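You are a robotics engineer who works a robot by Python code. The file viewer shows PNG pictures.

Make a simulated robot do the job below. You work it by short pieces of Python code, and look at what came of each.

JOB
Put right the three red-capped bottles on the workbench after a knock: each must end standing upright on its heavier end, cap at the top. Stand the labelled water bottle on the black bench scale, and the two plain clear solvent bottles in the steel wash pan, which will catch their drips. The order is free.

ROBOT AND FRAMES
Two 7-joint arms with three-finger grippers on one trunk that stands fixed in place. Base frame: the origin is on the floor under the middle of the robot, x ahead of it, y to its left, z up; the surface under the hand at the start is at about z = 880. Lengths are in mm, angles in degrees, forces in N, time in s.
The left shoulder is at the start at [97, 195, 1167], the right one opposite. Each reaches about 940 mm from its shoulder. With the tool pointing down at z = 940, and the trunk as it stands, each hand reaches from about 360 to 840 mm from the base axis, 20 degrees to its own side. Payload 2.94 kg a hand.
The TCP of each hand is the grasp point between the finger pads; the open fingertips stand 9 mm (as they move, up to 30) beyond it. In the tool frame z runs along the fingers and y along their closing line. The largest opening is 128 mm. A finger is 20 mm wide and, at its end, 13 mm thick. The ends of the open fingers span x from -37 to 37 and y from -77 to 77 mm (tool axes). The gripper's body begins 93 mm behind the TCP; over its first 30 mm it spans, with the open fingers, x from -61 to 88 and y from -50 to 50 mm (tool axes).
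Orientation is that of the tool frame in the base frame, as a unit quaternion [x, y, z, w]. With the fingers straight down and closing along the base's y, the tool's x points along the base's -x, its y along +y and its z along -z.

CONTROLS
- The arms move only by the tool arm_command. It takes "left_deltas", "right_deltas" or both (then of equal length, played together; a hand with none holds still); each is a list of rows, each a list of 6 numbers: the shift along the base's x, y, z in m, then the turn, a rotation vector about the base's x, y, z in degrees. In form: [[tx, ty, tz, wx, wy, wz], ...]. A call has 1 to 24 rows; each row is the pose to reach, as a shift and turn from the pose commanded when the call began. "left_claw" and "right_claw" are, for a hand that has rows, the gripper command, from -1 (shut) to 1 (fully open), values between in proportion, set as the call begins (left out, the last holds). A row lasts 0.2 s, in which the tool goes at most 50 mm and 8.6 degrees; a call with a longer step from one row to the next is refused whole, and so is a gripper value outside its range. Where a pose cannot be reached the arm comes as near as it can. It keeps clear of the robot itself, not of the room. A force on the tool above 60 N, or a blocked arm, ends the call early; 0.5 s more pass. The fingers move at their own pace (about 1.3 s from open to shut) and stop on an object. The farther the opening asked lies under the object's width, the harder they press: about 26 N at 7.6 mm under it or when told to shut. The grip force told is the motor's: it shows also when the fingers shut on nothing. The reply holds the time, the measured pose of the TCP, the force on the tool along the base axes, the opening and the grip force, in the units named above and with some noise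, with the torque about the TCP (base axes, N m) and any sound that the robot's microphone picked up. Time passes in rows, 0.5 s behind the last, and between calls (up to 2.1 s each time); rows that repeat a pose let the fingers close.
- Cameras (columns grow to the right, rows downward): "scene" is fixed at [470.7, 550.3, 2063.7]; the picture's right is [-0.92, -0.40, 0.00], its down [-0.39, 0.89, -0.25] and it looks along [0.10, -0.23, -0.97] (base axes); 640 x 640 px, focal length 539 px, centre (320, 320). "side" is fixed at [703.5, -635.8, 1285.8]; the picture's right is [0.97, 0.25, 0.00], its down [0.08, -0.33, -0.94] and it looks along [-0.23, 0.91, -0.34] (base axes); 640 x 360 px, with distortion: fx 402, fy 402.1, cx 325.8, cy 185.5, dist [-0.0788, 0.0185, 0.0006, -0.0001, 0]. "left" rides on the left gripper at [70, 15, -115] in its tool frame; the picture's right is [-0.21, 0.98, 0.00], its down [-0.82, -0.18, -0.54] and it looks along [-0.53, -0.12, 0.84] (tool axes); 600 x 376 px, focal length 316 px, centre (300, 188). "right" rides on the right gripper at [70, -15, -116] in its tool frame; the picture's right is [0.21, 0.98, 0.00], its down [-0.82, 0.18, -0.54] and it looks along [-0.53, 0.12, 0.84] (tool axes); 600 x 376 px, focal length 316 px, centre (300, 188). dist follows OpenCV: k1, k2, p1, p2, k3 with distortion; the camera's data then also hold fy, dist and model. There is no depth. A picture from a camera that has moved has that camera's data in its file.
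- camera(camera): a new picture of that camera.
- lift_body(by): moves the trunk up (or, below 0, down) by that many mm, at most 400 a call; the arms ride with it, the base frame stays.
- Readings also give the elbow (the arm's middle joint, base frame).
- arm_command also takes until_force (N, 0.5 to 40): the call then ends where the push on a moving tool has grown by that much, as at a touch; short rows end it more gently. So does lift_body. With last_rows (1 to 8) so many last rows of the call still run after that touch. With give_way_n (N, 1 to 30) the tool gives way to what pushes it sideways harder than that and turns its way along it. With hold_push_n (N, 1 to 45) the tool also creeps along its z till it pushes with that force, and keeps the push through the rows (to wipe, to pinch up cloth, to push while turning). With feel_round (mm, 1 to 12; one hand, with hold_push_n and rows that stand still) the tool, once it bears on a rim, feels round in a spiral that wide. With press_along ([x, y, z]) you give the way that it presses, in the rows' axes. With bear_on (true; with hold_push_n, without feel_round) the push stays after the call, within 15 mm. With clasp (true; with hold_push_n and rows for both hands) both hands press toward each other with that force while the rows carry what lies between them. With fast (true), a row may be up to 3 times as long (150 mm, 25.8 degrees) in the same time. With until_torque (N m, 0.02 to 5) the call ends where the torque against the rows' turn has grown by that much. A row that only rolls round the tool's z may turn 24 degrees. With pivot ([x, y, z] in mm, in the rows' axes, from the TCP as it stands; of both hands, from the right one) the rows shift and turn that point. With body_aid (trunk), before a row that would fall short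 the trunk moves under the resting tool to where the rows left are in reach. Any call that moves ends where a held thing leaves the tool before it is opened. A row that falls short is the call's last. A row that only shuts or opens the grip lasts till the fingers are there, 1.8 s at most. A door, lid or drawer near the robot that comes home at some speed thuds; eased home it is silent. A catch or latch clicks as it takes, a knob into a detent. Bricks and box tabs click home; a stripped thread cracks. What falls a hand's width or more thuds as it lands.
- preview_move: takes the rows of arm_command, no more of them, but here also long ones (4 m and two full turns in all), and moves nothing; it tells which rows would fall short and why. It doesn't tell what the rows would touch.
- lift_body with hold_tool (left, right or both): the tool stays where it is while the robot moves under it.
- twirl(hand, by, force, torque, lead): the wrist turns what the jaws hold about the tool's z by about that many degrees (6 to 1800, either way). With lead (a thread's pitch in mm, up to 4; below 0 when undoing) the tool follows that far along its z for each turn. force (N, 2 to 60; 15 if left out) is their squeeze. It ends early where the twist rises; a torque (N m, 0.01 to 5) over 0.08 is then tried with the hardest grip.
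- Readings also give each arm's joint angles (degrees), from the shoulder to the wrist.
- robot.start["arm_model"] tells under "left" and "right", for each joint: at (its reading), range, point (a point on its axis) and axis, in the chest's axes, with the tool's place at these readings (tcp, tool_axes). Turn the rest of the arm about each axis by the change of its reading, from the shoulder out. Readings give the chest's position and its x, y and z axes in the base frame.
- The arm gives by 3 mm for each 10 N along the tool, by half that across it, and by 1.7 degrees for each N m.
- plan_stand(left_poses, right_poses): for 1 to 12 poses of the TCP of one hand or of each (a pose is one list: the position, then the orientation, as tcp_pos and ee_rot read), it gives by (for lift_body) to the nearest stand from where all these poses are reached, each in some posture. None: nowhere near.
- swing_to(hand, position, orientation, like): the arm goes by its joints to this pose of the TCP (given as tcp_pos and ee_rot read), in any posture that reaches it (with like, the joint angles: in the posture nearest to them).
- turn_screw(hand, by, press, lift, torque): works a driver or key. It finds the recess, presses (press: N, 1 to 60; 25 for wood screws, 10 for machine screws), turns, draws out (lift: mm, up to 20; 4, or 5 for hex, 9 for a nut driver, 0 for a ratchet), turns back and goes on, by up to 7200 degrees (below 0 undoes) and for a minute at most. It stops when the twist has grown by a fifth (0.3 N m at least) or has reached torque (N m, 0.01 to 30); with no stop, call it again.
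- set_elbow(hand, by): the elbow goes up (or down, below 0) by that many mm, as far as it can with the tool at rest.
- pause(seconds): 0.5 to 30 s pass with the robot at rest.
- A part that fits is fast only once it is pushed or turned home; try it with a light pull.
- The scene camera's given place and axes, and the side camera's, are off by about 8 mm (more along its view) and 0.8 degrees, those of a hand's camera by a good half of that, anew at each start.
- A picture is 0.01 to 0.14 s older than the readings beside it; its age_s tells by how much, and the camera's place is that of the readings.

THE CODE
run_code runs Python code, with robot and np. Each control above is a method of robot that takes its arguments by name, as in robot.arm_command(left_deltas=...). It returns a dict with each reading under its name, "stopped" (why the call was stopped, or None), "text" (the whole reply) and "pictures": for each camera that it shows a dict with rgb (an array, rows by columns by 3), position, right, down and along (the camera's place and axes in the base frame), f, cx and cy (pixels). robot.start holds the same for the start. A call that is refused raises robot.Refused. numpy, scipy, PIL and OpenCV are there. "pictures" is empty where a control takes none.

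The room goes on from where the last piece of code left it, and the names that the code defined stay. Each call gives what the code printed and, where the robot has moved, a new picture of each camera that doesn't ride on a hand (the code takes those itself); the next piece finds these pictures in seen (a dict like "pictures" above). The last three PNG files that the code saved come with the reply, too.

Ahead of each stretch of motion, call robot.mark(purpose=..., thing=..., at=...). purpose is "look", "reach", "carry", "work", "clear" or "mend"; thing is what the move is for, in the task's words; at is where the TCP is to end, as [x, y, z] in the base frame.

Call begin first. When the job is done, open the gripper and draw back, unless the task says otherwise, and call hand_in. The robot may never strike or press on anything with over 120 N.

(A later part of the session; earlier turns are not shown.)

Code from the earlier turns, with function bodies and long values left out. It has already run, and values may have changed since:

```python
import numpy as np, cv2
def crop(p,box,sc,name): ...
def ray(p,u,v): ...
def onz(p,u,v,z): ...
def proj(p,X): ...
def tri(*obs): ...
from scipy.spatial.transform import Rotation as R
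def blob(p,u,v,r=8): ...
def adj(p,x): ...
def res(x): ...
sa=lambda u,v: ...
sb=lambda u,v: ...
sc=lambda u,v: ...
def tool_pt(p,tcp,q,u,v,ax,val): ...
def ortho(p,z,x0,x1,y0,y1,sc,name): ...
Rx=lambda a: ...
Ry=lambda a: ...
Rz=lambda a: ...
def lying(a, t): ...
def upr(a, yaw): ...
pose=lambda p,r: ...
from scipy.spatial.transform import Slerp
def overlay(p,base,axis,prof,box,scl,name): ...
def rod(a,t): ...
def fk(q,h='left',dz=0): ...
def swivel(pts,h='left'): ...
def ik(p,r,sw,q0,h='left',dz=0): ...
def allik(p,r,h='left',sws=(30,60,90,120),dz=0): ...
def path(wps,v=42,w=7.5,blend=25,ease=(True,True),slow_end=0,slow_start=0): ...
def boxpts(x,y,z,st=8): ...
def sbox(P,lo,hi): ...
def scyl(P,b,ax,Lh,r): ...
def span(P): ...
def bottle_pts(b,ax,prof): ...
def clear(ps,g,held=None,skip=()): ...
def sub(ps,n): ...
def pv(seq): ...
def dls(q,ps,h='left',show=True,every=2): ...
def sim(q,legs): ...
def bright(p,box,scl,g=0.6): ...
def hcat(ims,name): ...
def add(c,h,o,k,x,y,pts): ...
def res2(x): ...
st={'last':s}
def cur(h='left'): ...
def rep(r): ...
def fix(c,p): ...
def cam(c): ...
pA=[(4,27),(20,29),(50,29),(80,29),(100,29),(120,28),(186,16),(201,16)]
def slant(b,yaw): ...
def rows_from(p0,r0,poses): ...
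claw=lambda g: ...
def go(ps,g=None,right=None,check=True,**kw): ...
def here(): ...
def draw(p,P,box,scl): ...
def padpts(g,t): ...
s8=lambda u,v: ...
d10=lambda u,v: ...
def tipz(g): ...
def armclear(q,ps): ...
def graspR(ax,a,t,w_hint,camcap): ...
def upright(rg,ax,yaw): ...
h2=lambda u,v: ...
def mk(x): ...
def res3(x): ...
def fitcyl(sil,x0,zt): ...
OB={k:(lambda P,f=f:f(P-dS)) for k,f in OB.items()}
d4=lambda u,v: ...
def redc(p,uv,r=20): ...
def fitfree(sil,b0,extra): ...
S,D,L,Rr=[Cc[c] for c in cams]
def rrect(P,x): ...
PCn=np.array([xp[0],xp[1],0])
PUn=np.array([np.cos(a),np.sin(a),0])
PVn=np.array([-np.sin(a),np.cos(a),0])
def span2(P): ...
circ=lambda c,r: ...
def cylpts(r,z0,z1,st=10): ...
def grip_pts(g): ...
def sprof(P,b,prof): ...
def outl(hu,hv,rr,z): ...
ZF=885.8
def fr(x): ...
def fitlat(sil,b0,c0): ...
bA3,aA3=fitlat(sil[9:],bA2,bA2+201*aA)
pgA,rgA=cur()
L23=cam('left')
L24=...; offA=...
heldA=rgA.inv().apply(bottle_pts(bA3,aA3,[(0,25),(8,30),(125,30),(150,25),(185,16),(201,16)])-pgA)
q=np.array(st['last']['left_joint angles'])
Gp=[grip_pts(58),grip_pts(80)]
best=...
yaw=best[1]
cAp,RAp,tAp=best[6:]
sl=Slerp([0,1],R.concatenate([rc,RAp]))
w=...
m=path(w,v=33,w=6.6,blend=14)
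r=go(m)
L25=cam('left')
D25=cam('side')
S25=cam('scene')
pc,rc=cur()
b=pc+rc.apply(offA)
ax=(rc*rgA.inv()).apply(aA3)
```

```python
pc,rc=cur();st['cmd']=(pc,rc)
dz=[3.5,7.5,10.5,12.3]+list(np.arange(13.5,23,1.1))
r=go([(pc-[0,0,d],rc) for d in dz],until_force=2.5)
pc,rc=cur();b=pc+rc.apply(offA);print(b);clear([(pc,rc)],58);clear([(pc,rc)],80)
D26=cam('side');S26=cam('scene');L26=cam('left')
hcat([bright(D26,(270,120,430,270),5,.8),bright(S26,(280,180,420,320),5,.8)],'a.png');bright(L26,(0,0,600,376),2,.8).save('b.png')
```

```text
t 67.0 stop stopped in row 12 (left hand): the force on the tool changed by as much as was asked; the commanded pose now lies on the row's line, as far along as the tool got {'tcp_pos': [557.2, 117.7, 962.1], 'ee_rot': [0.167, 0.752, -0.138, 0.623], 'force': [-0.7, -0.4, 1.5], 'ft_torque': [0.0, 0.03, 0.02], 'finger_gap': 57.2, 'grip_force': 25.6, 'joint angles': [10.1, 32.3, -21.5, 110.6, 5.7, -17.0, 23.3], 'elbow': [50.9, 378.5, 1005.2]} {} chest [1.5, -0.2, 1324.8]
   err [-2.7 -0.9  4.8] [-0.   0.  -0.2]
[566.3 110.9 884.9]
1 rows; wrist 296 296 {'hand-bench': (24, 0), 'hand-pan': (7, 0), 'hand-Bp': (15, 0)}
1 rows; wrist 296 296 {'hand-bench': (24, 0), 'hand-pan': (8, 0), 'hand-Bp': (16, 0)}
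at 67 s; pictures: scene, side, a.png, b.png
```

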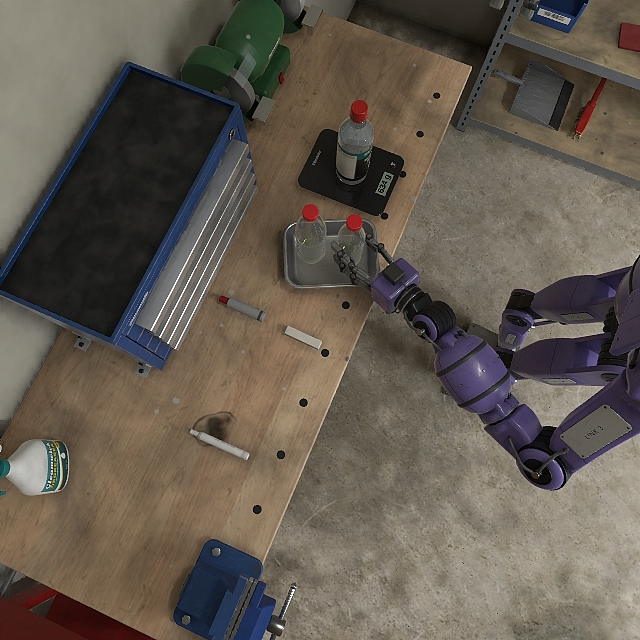

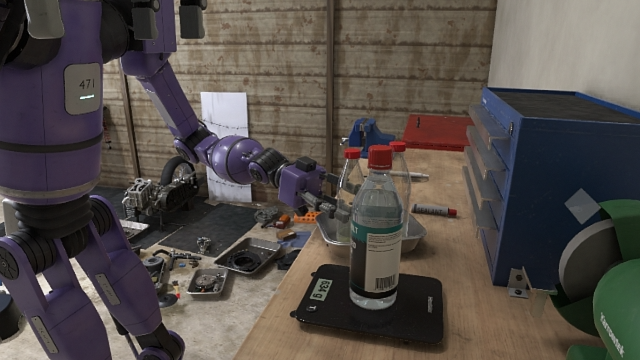

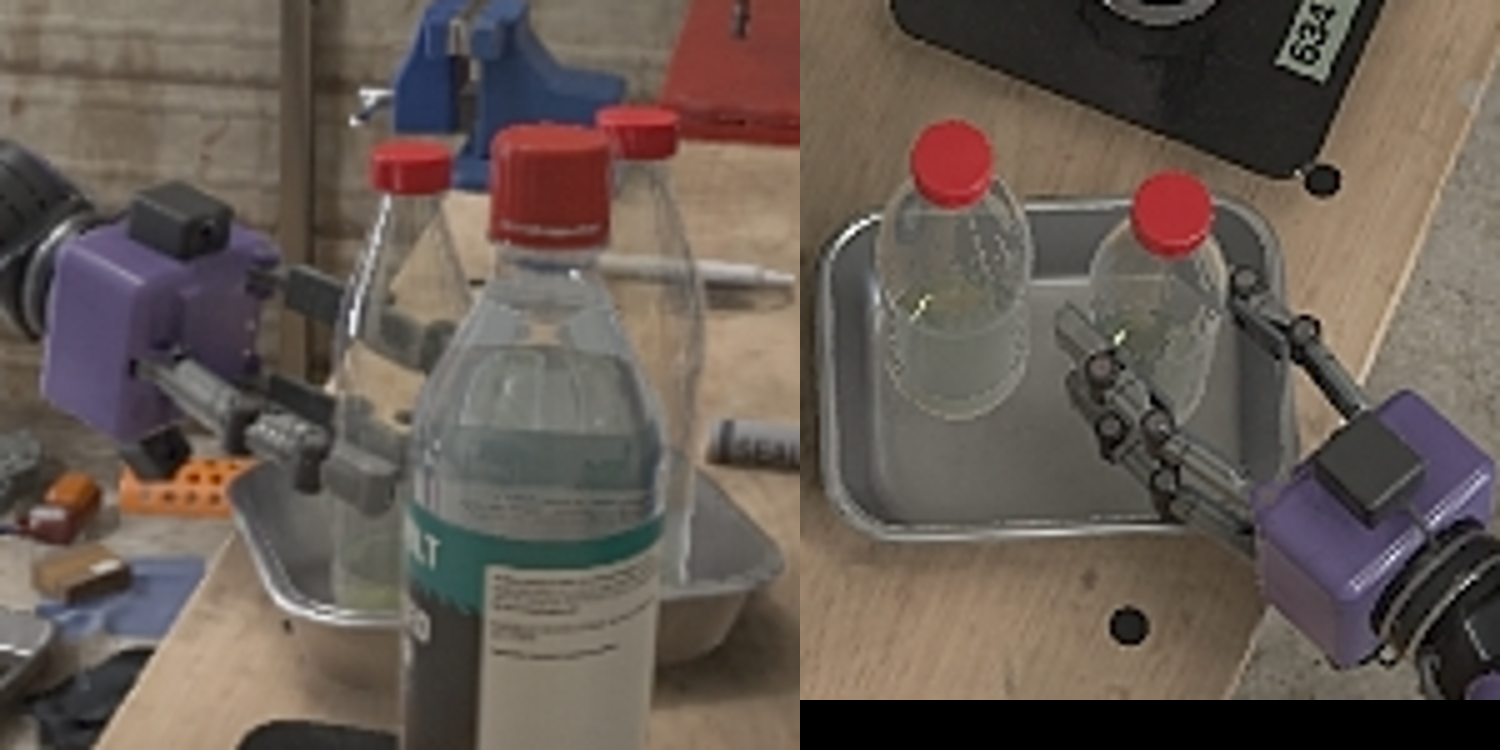

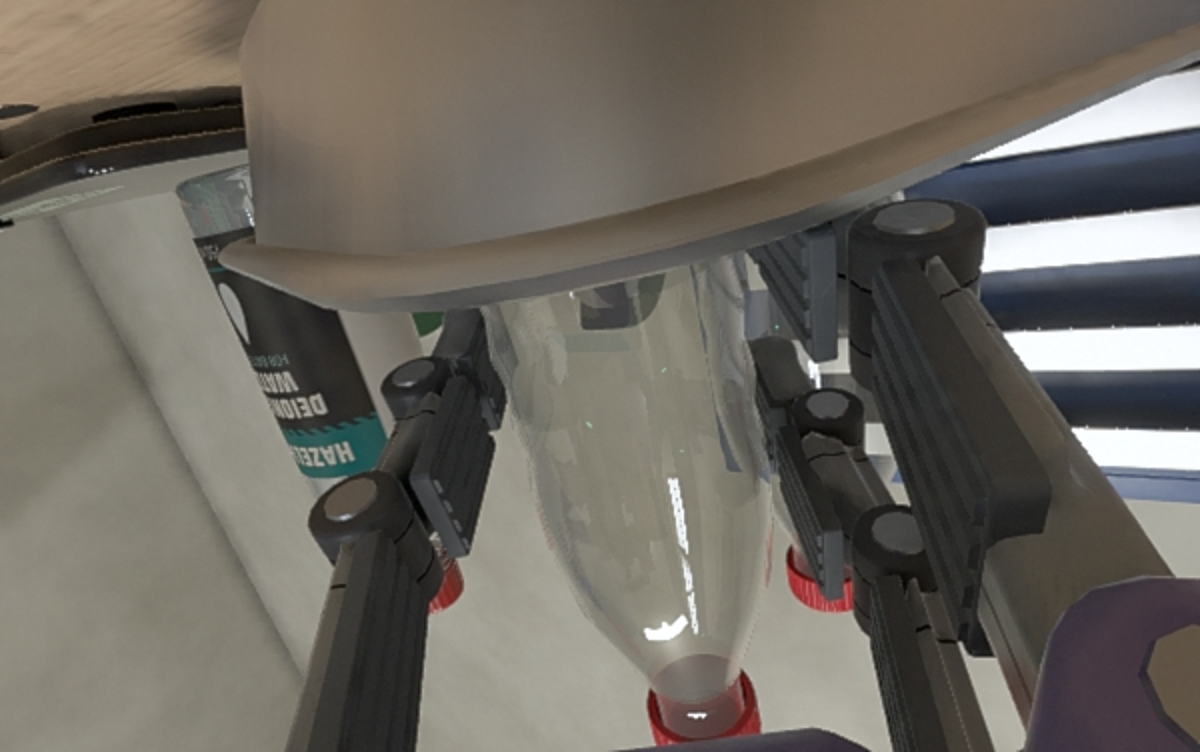

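```python
pc,rc=cur();st['cmd']=(pc,rc);q=np.array(st['last']['left_joint angles'])
OB['Ap']=lambda P:sprof(P,b,[(0,25),(8,30),(125,30),(150,25),(185,16),(201,16)])
bd=Rz(yaw).apply([-1,0,0])
p1=pc+75*bd+[0,0,55];p2=np.array([440.,240.,1040.])
m1=path([here(),(pc+25*bd+[0,0,30],rc),(p1,rc)],v=30,blend=8,slow_end=1);m2=path([(p1,rc),(p2,rc)],v=36,slow_start=1)
clear([here()]+m1,84);clear(m2,128);armclear(q,m1+m2)
t=robot.preview_move(left_deltas=rows_from(*here(),m1+m2))['text'];print(t);assert 'every row' in t
robot.mark(purpose='clear',thing='clear solvent bottle in the steel wash pan',at=p2.tolist())
r=go([here()],84,check=False)
r=go(m1)
if not r['stopped']: r=go(m2,128)
D27=cam('side');S27=cam('scene');L27=cam('left');R27=cam('right')
hcat([bright(D27,(285,120,465,350),4,.8),bright(S27,(200,80,420,370),3,.8)],'a.png');bright(L27,(0,0,600,376),2,.8).rotate(180).save('b.png')
hcat([bright(S,(150,100,440,500),3,.9),bright(S27,(150,100,440,500),3,.9)],'c.png')
print(tri((S27,*redc(S27,(354,222),12)),(D27,*redc(D27,(352,153),11))),redc(S27,(310,212),14),tri((S27,*redc(S27,(359,108),14)),(D27,*redc(D27,(379,157),12))))
```

```text
6 rows; wrist 216 296 {'hand-bench': (24, 0), 'hand-pan': (7, 0), 'hand-Bp': (17, 0), 'hand-Ap': (10, 0)}
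5 rows; wrist 207 211 {}
   forearm {} end [-15.  53.  -5. 131.  15. -10.  30.] min [-15.  33. -21. 113.   6. -22.  23.] max [  9.  53.  -5. 131.  15. -10.  30.] step 5.0
every row is in reach
t 67.7 stop None {'tcp_pos': [557.1, 117.8, 962.0], 'ee_rot': [0.167, 0.752, -0.137, 0.623], 'force': [0.1, 0.5, 1.3], 'mean force': [0.38, 0.35, 0.12], 'ft_torque': [0.0, 0.01, -0.02], 'finger_gap': 84.4, 'grip_force': 0.0, 'joint angles': [10.1, 32.3, -21.5, 110.6, 5.7, -17.0, 23.3], 'elbow': [52.7, 381.0, 1005.2]} {} chest [1.6, -0.2, 1324.8]
   err [-0.1  0.1 -0.1] [ 0.1 -0.   0.1]
t 69.1 stop None {'tcp_pos': [490.3, 149.8, 1018.5], 'ee_rot': [0.167, 0.753, -0.137, 0.622], 'force': [0.5, -1.1, 0.0], 'ft_torque': [0.0, 0.02, 0.01], 'finger_gap': 84.4, 'grip_force': 0.0, 'joint angles': [-0.1, 39.3, -16.3, 127.2, 8.1, -22.3, 25.0], 'elbow': [-7.3, 421.3, 1032.3]} {} chest [1.6, -0.2, 1324.9]
   err [1.1 0.4 1.4] [0.1 0.1 0.1]
t 70.5 stop None {'tcp_pos': [442.2, 239.7, 1040.0], 'ee_rot': [0.166, 0.753, -0.138, 0.622], 'force': [0.2, 0.9, -0.3], 'ft_torque': [0.01, 0.01, -0.02], 'finger_gap': 128.0, 'grip_force': 0.0, 'joint angles': [-14.3, 53.1, -4.8, 130.7, 15.7, -10.6, 29.2], 'elbow': [-70.3, 488.1, 1117.1]} {} chest [1.7, -0.2, 1324.8]
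   err [ 2.2 -0.3  0. ] [-0.   0.2  0.1]
(array([ 571.3,  111.1, 1077.5]), [0.0, 0.0]) (np.float64(310.37068965517244), np.float64(212.8793103448276)) (array([ 645.2,  -87.7, 1130.8]), [0.3, 0.3])
at 71 s; pictures: scene, side, a.png, b.png, c.png
```

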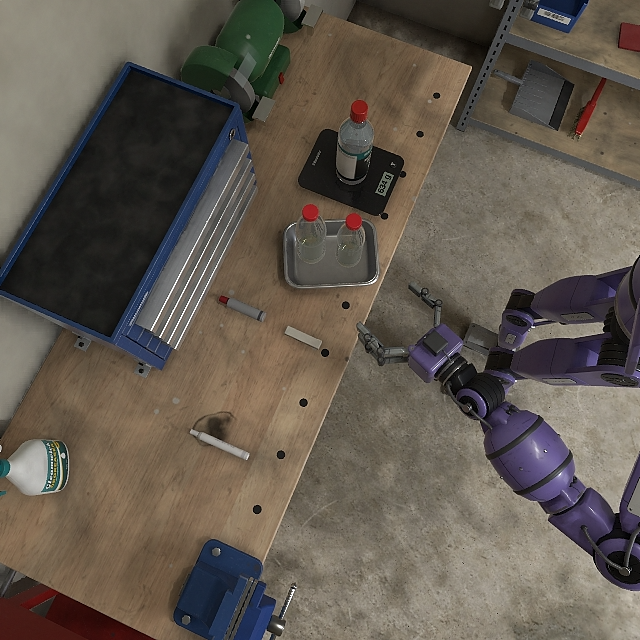

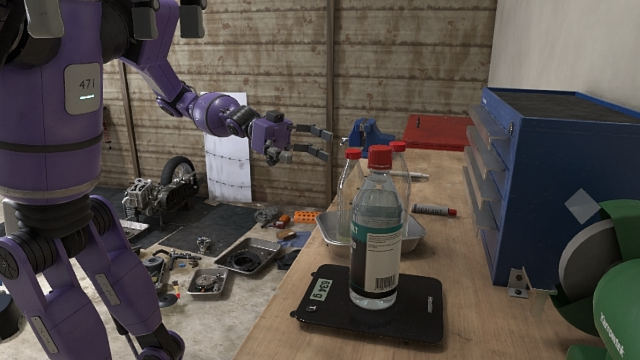

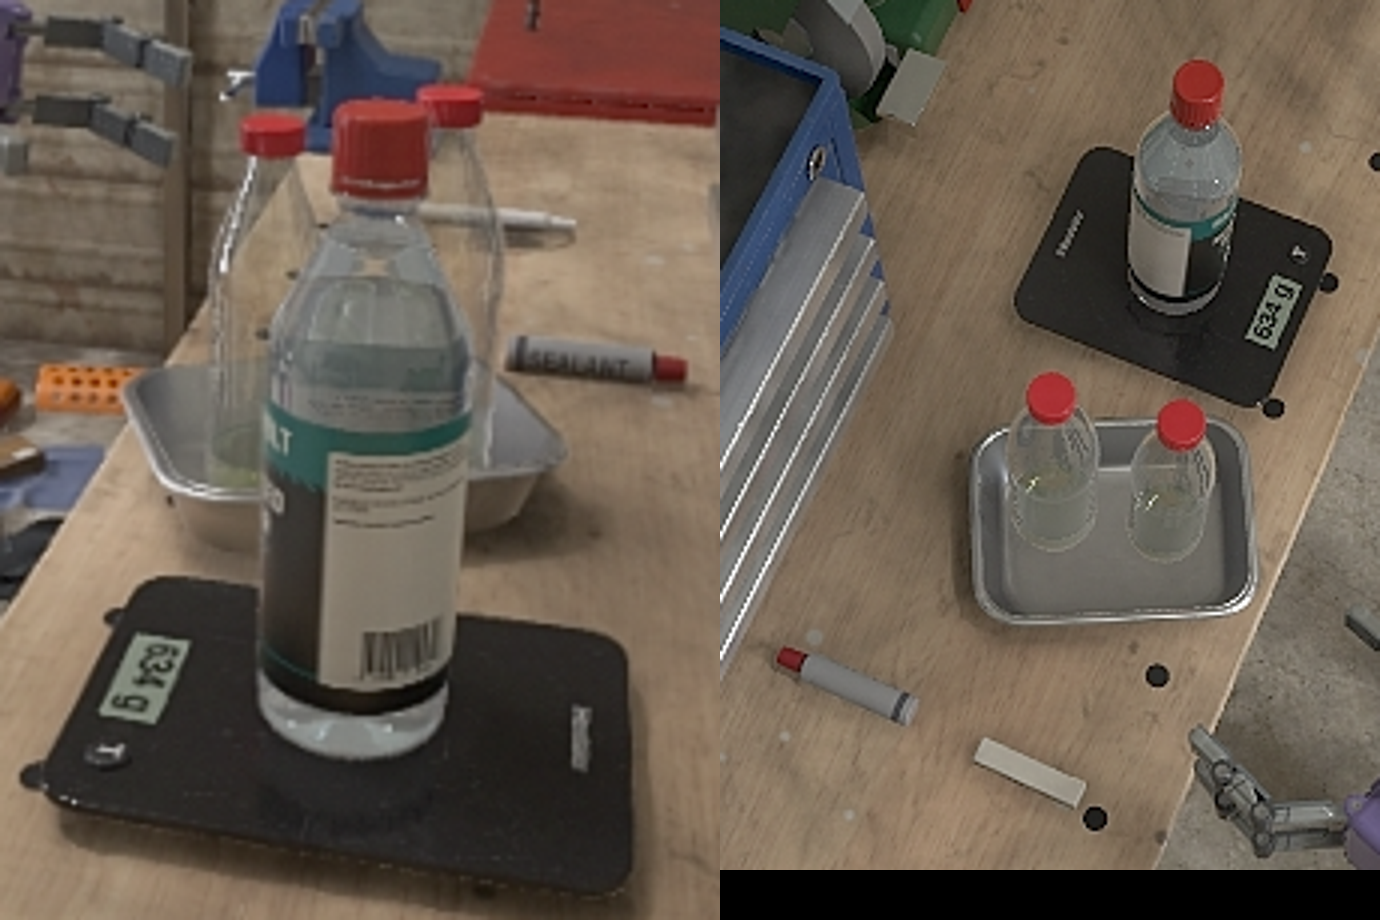

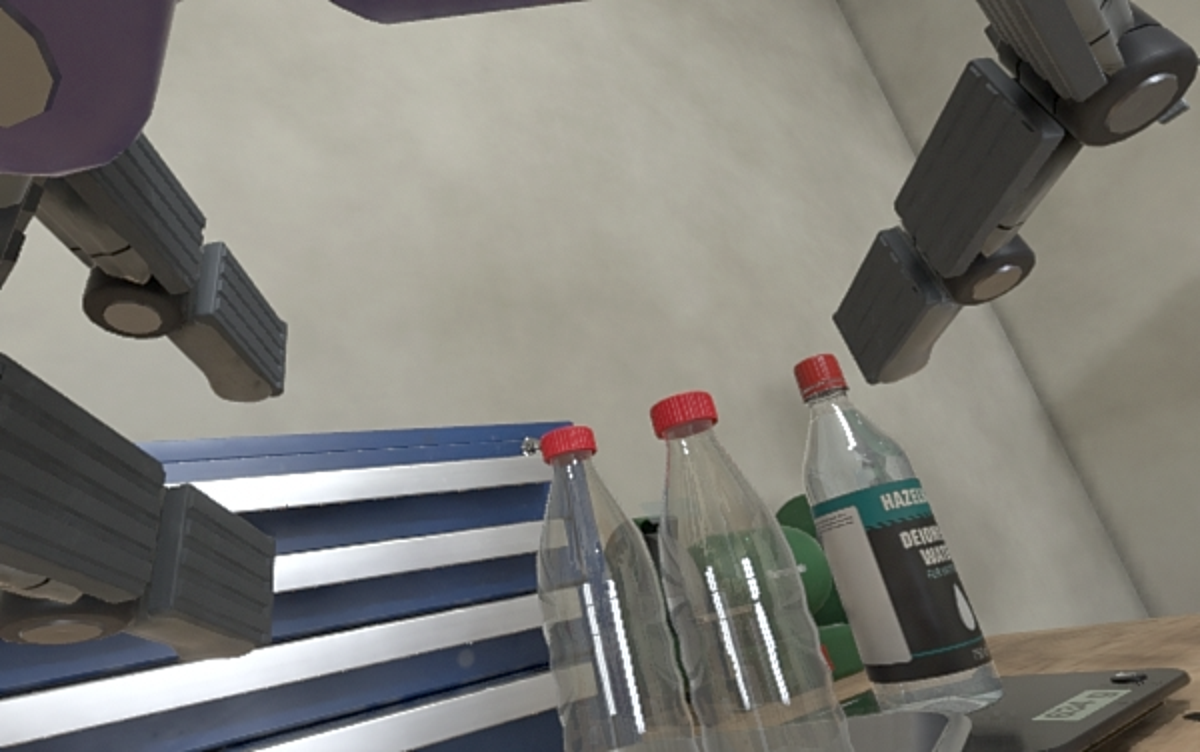

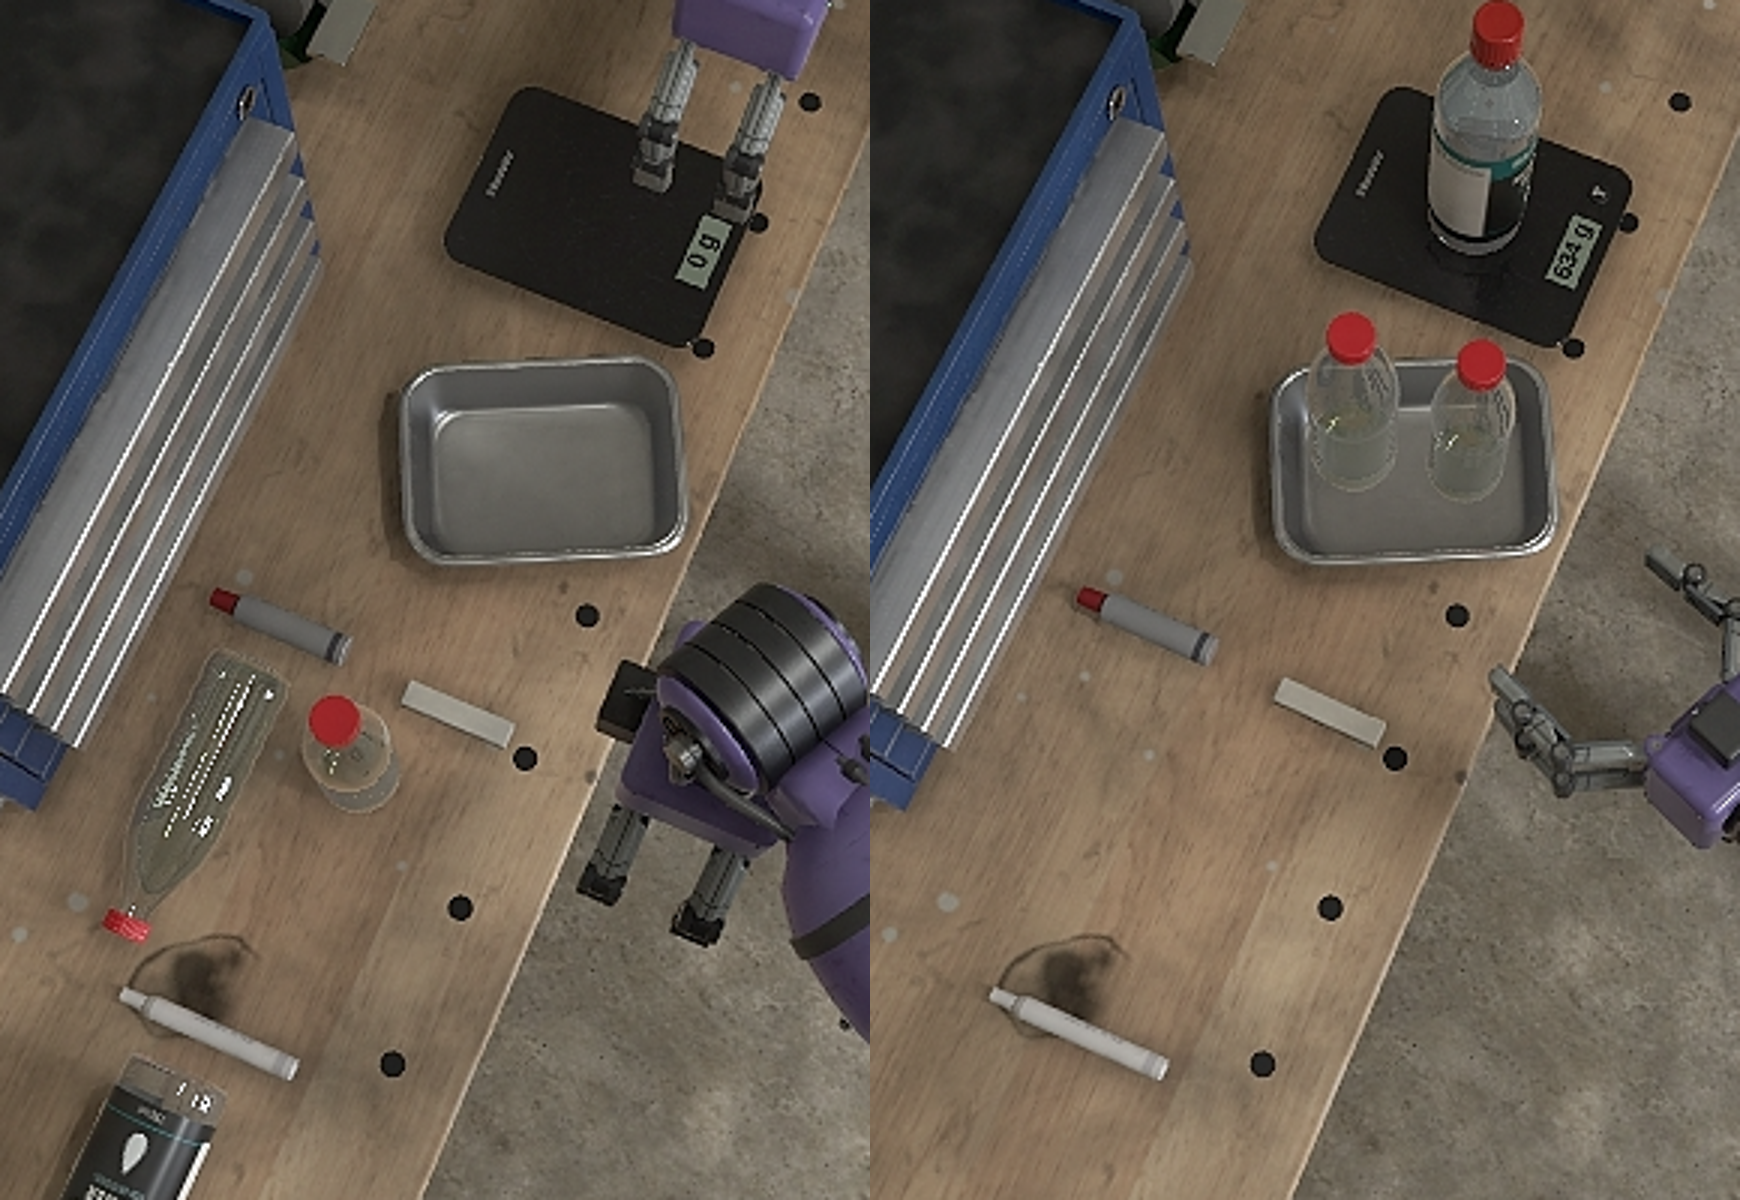

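Request:
hand_in()

```text
Handed in.
```

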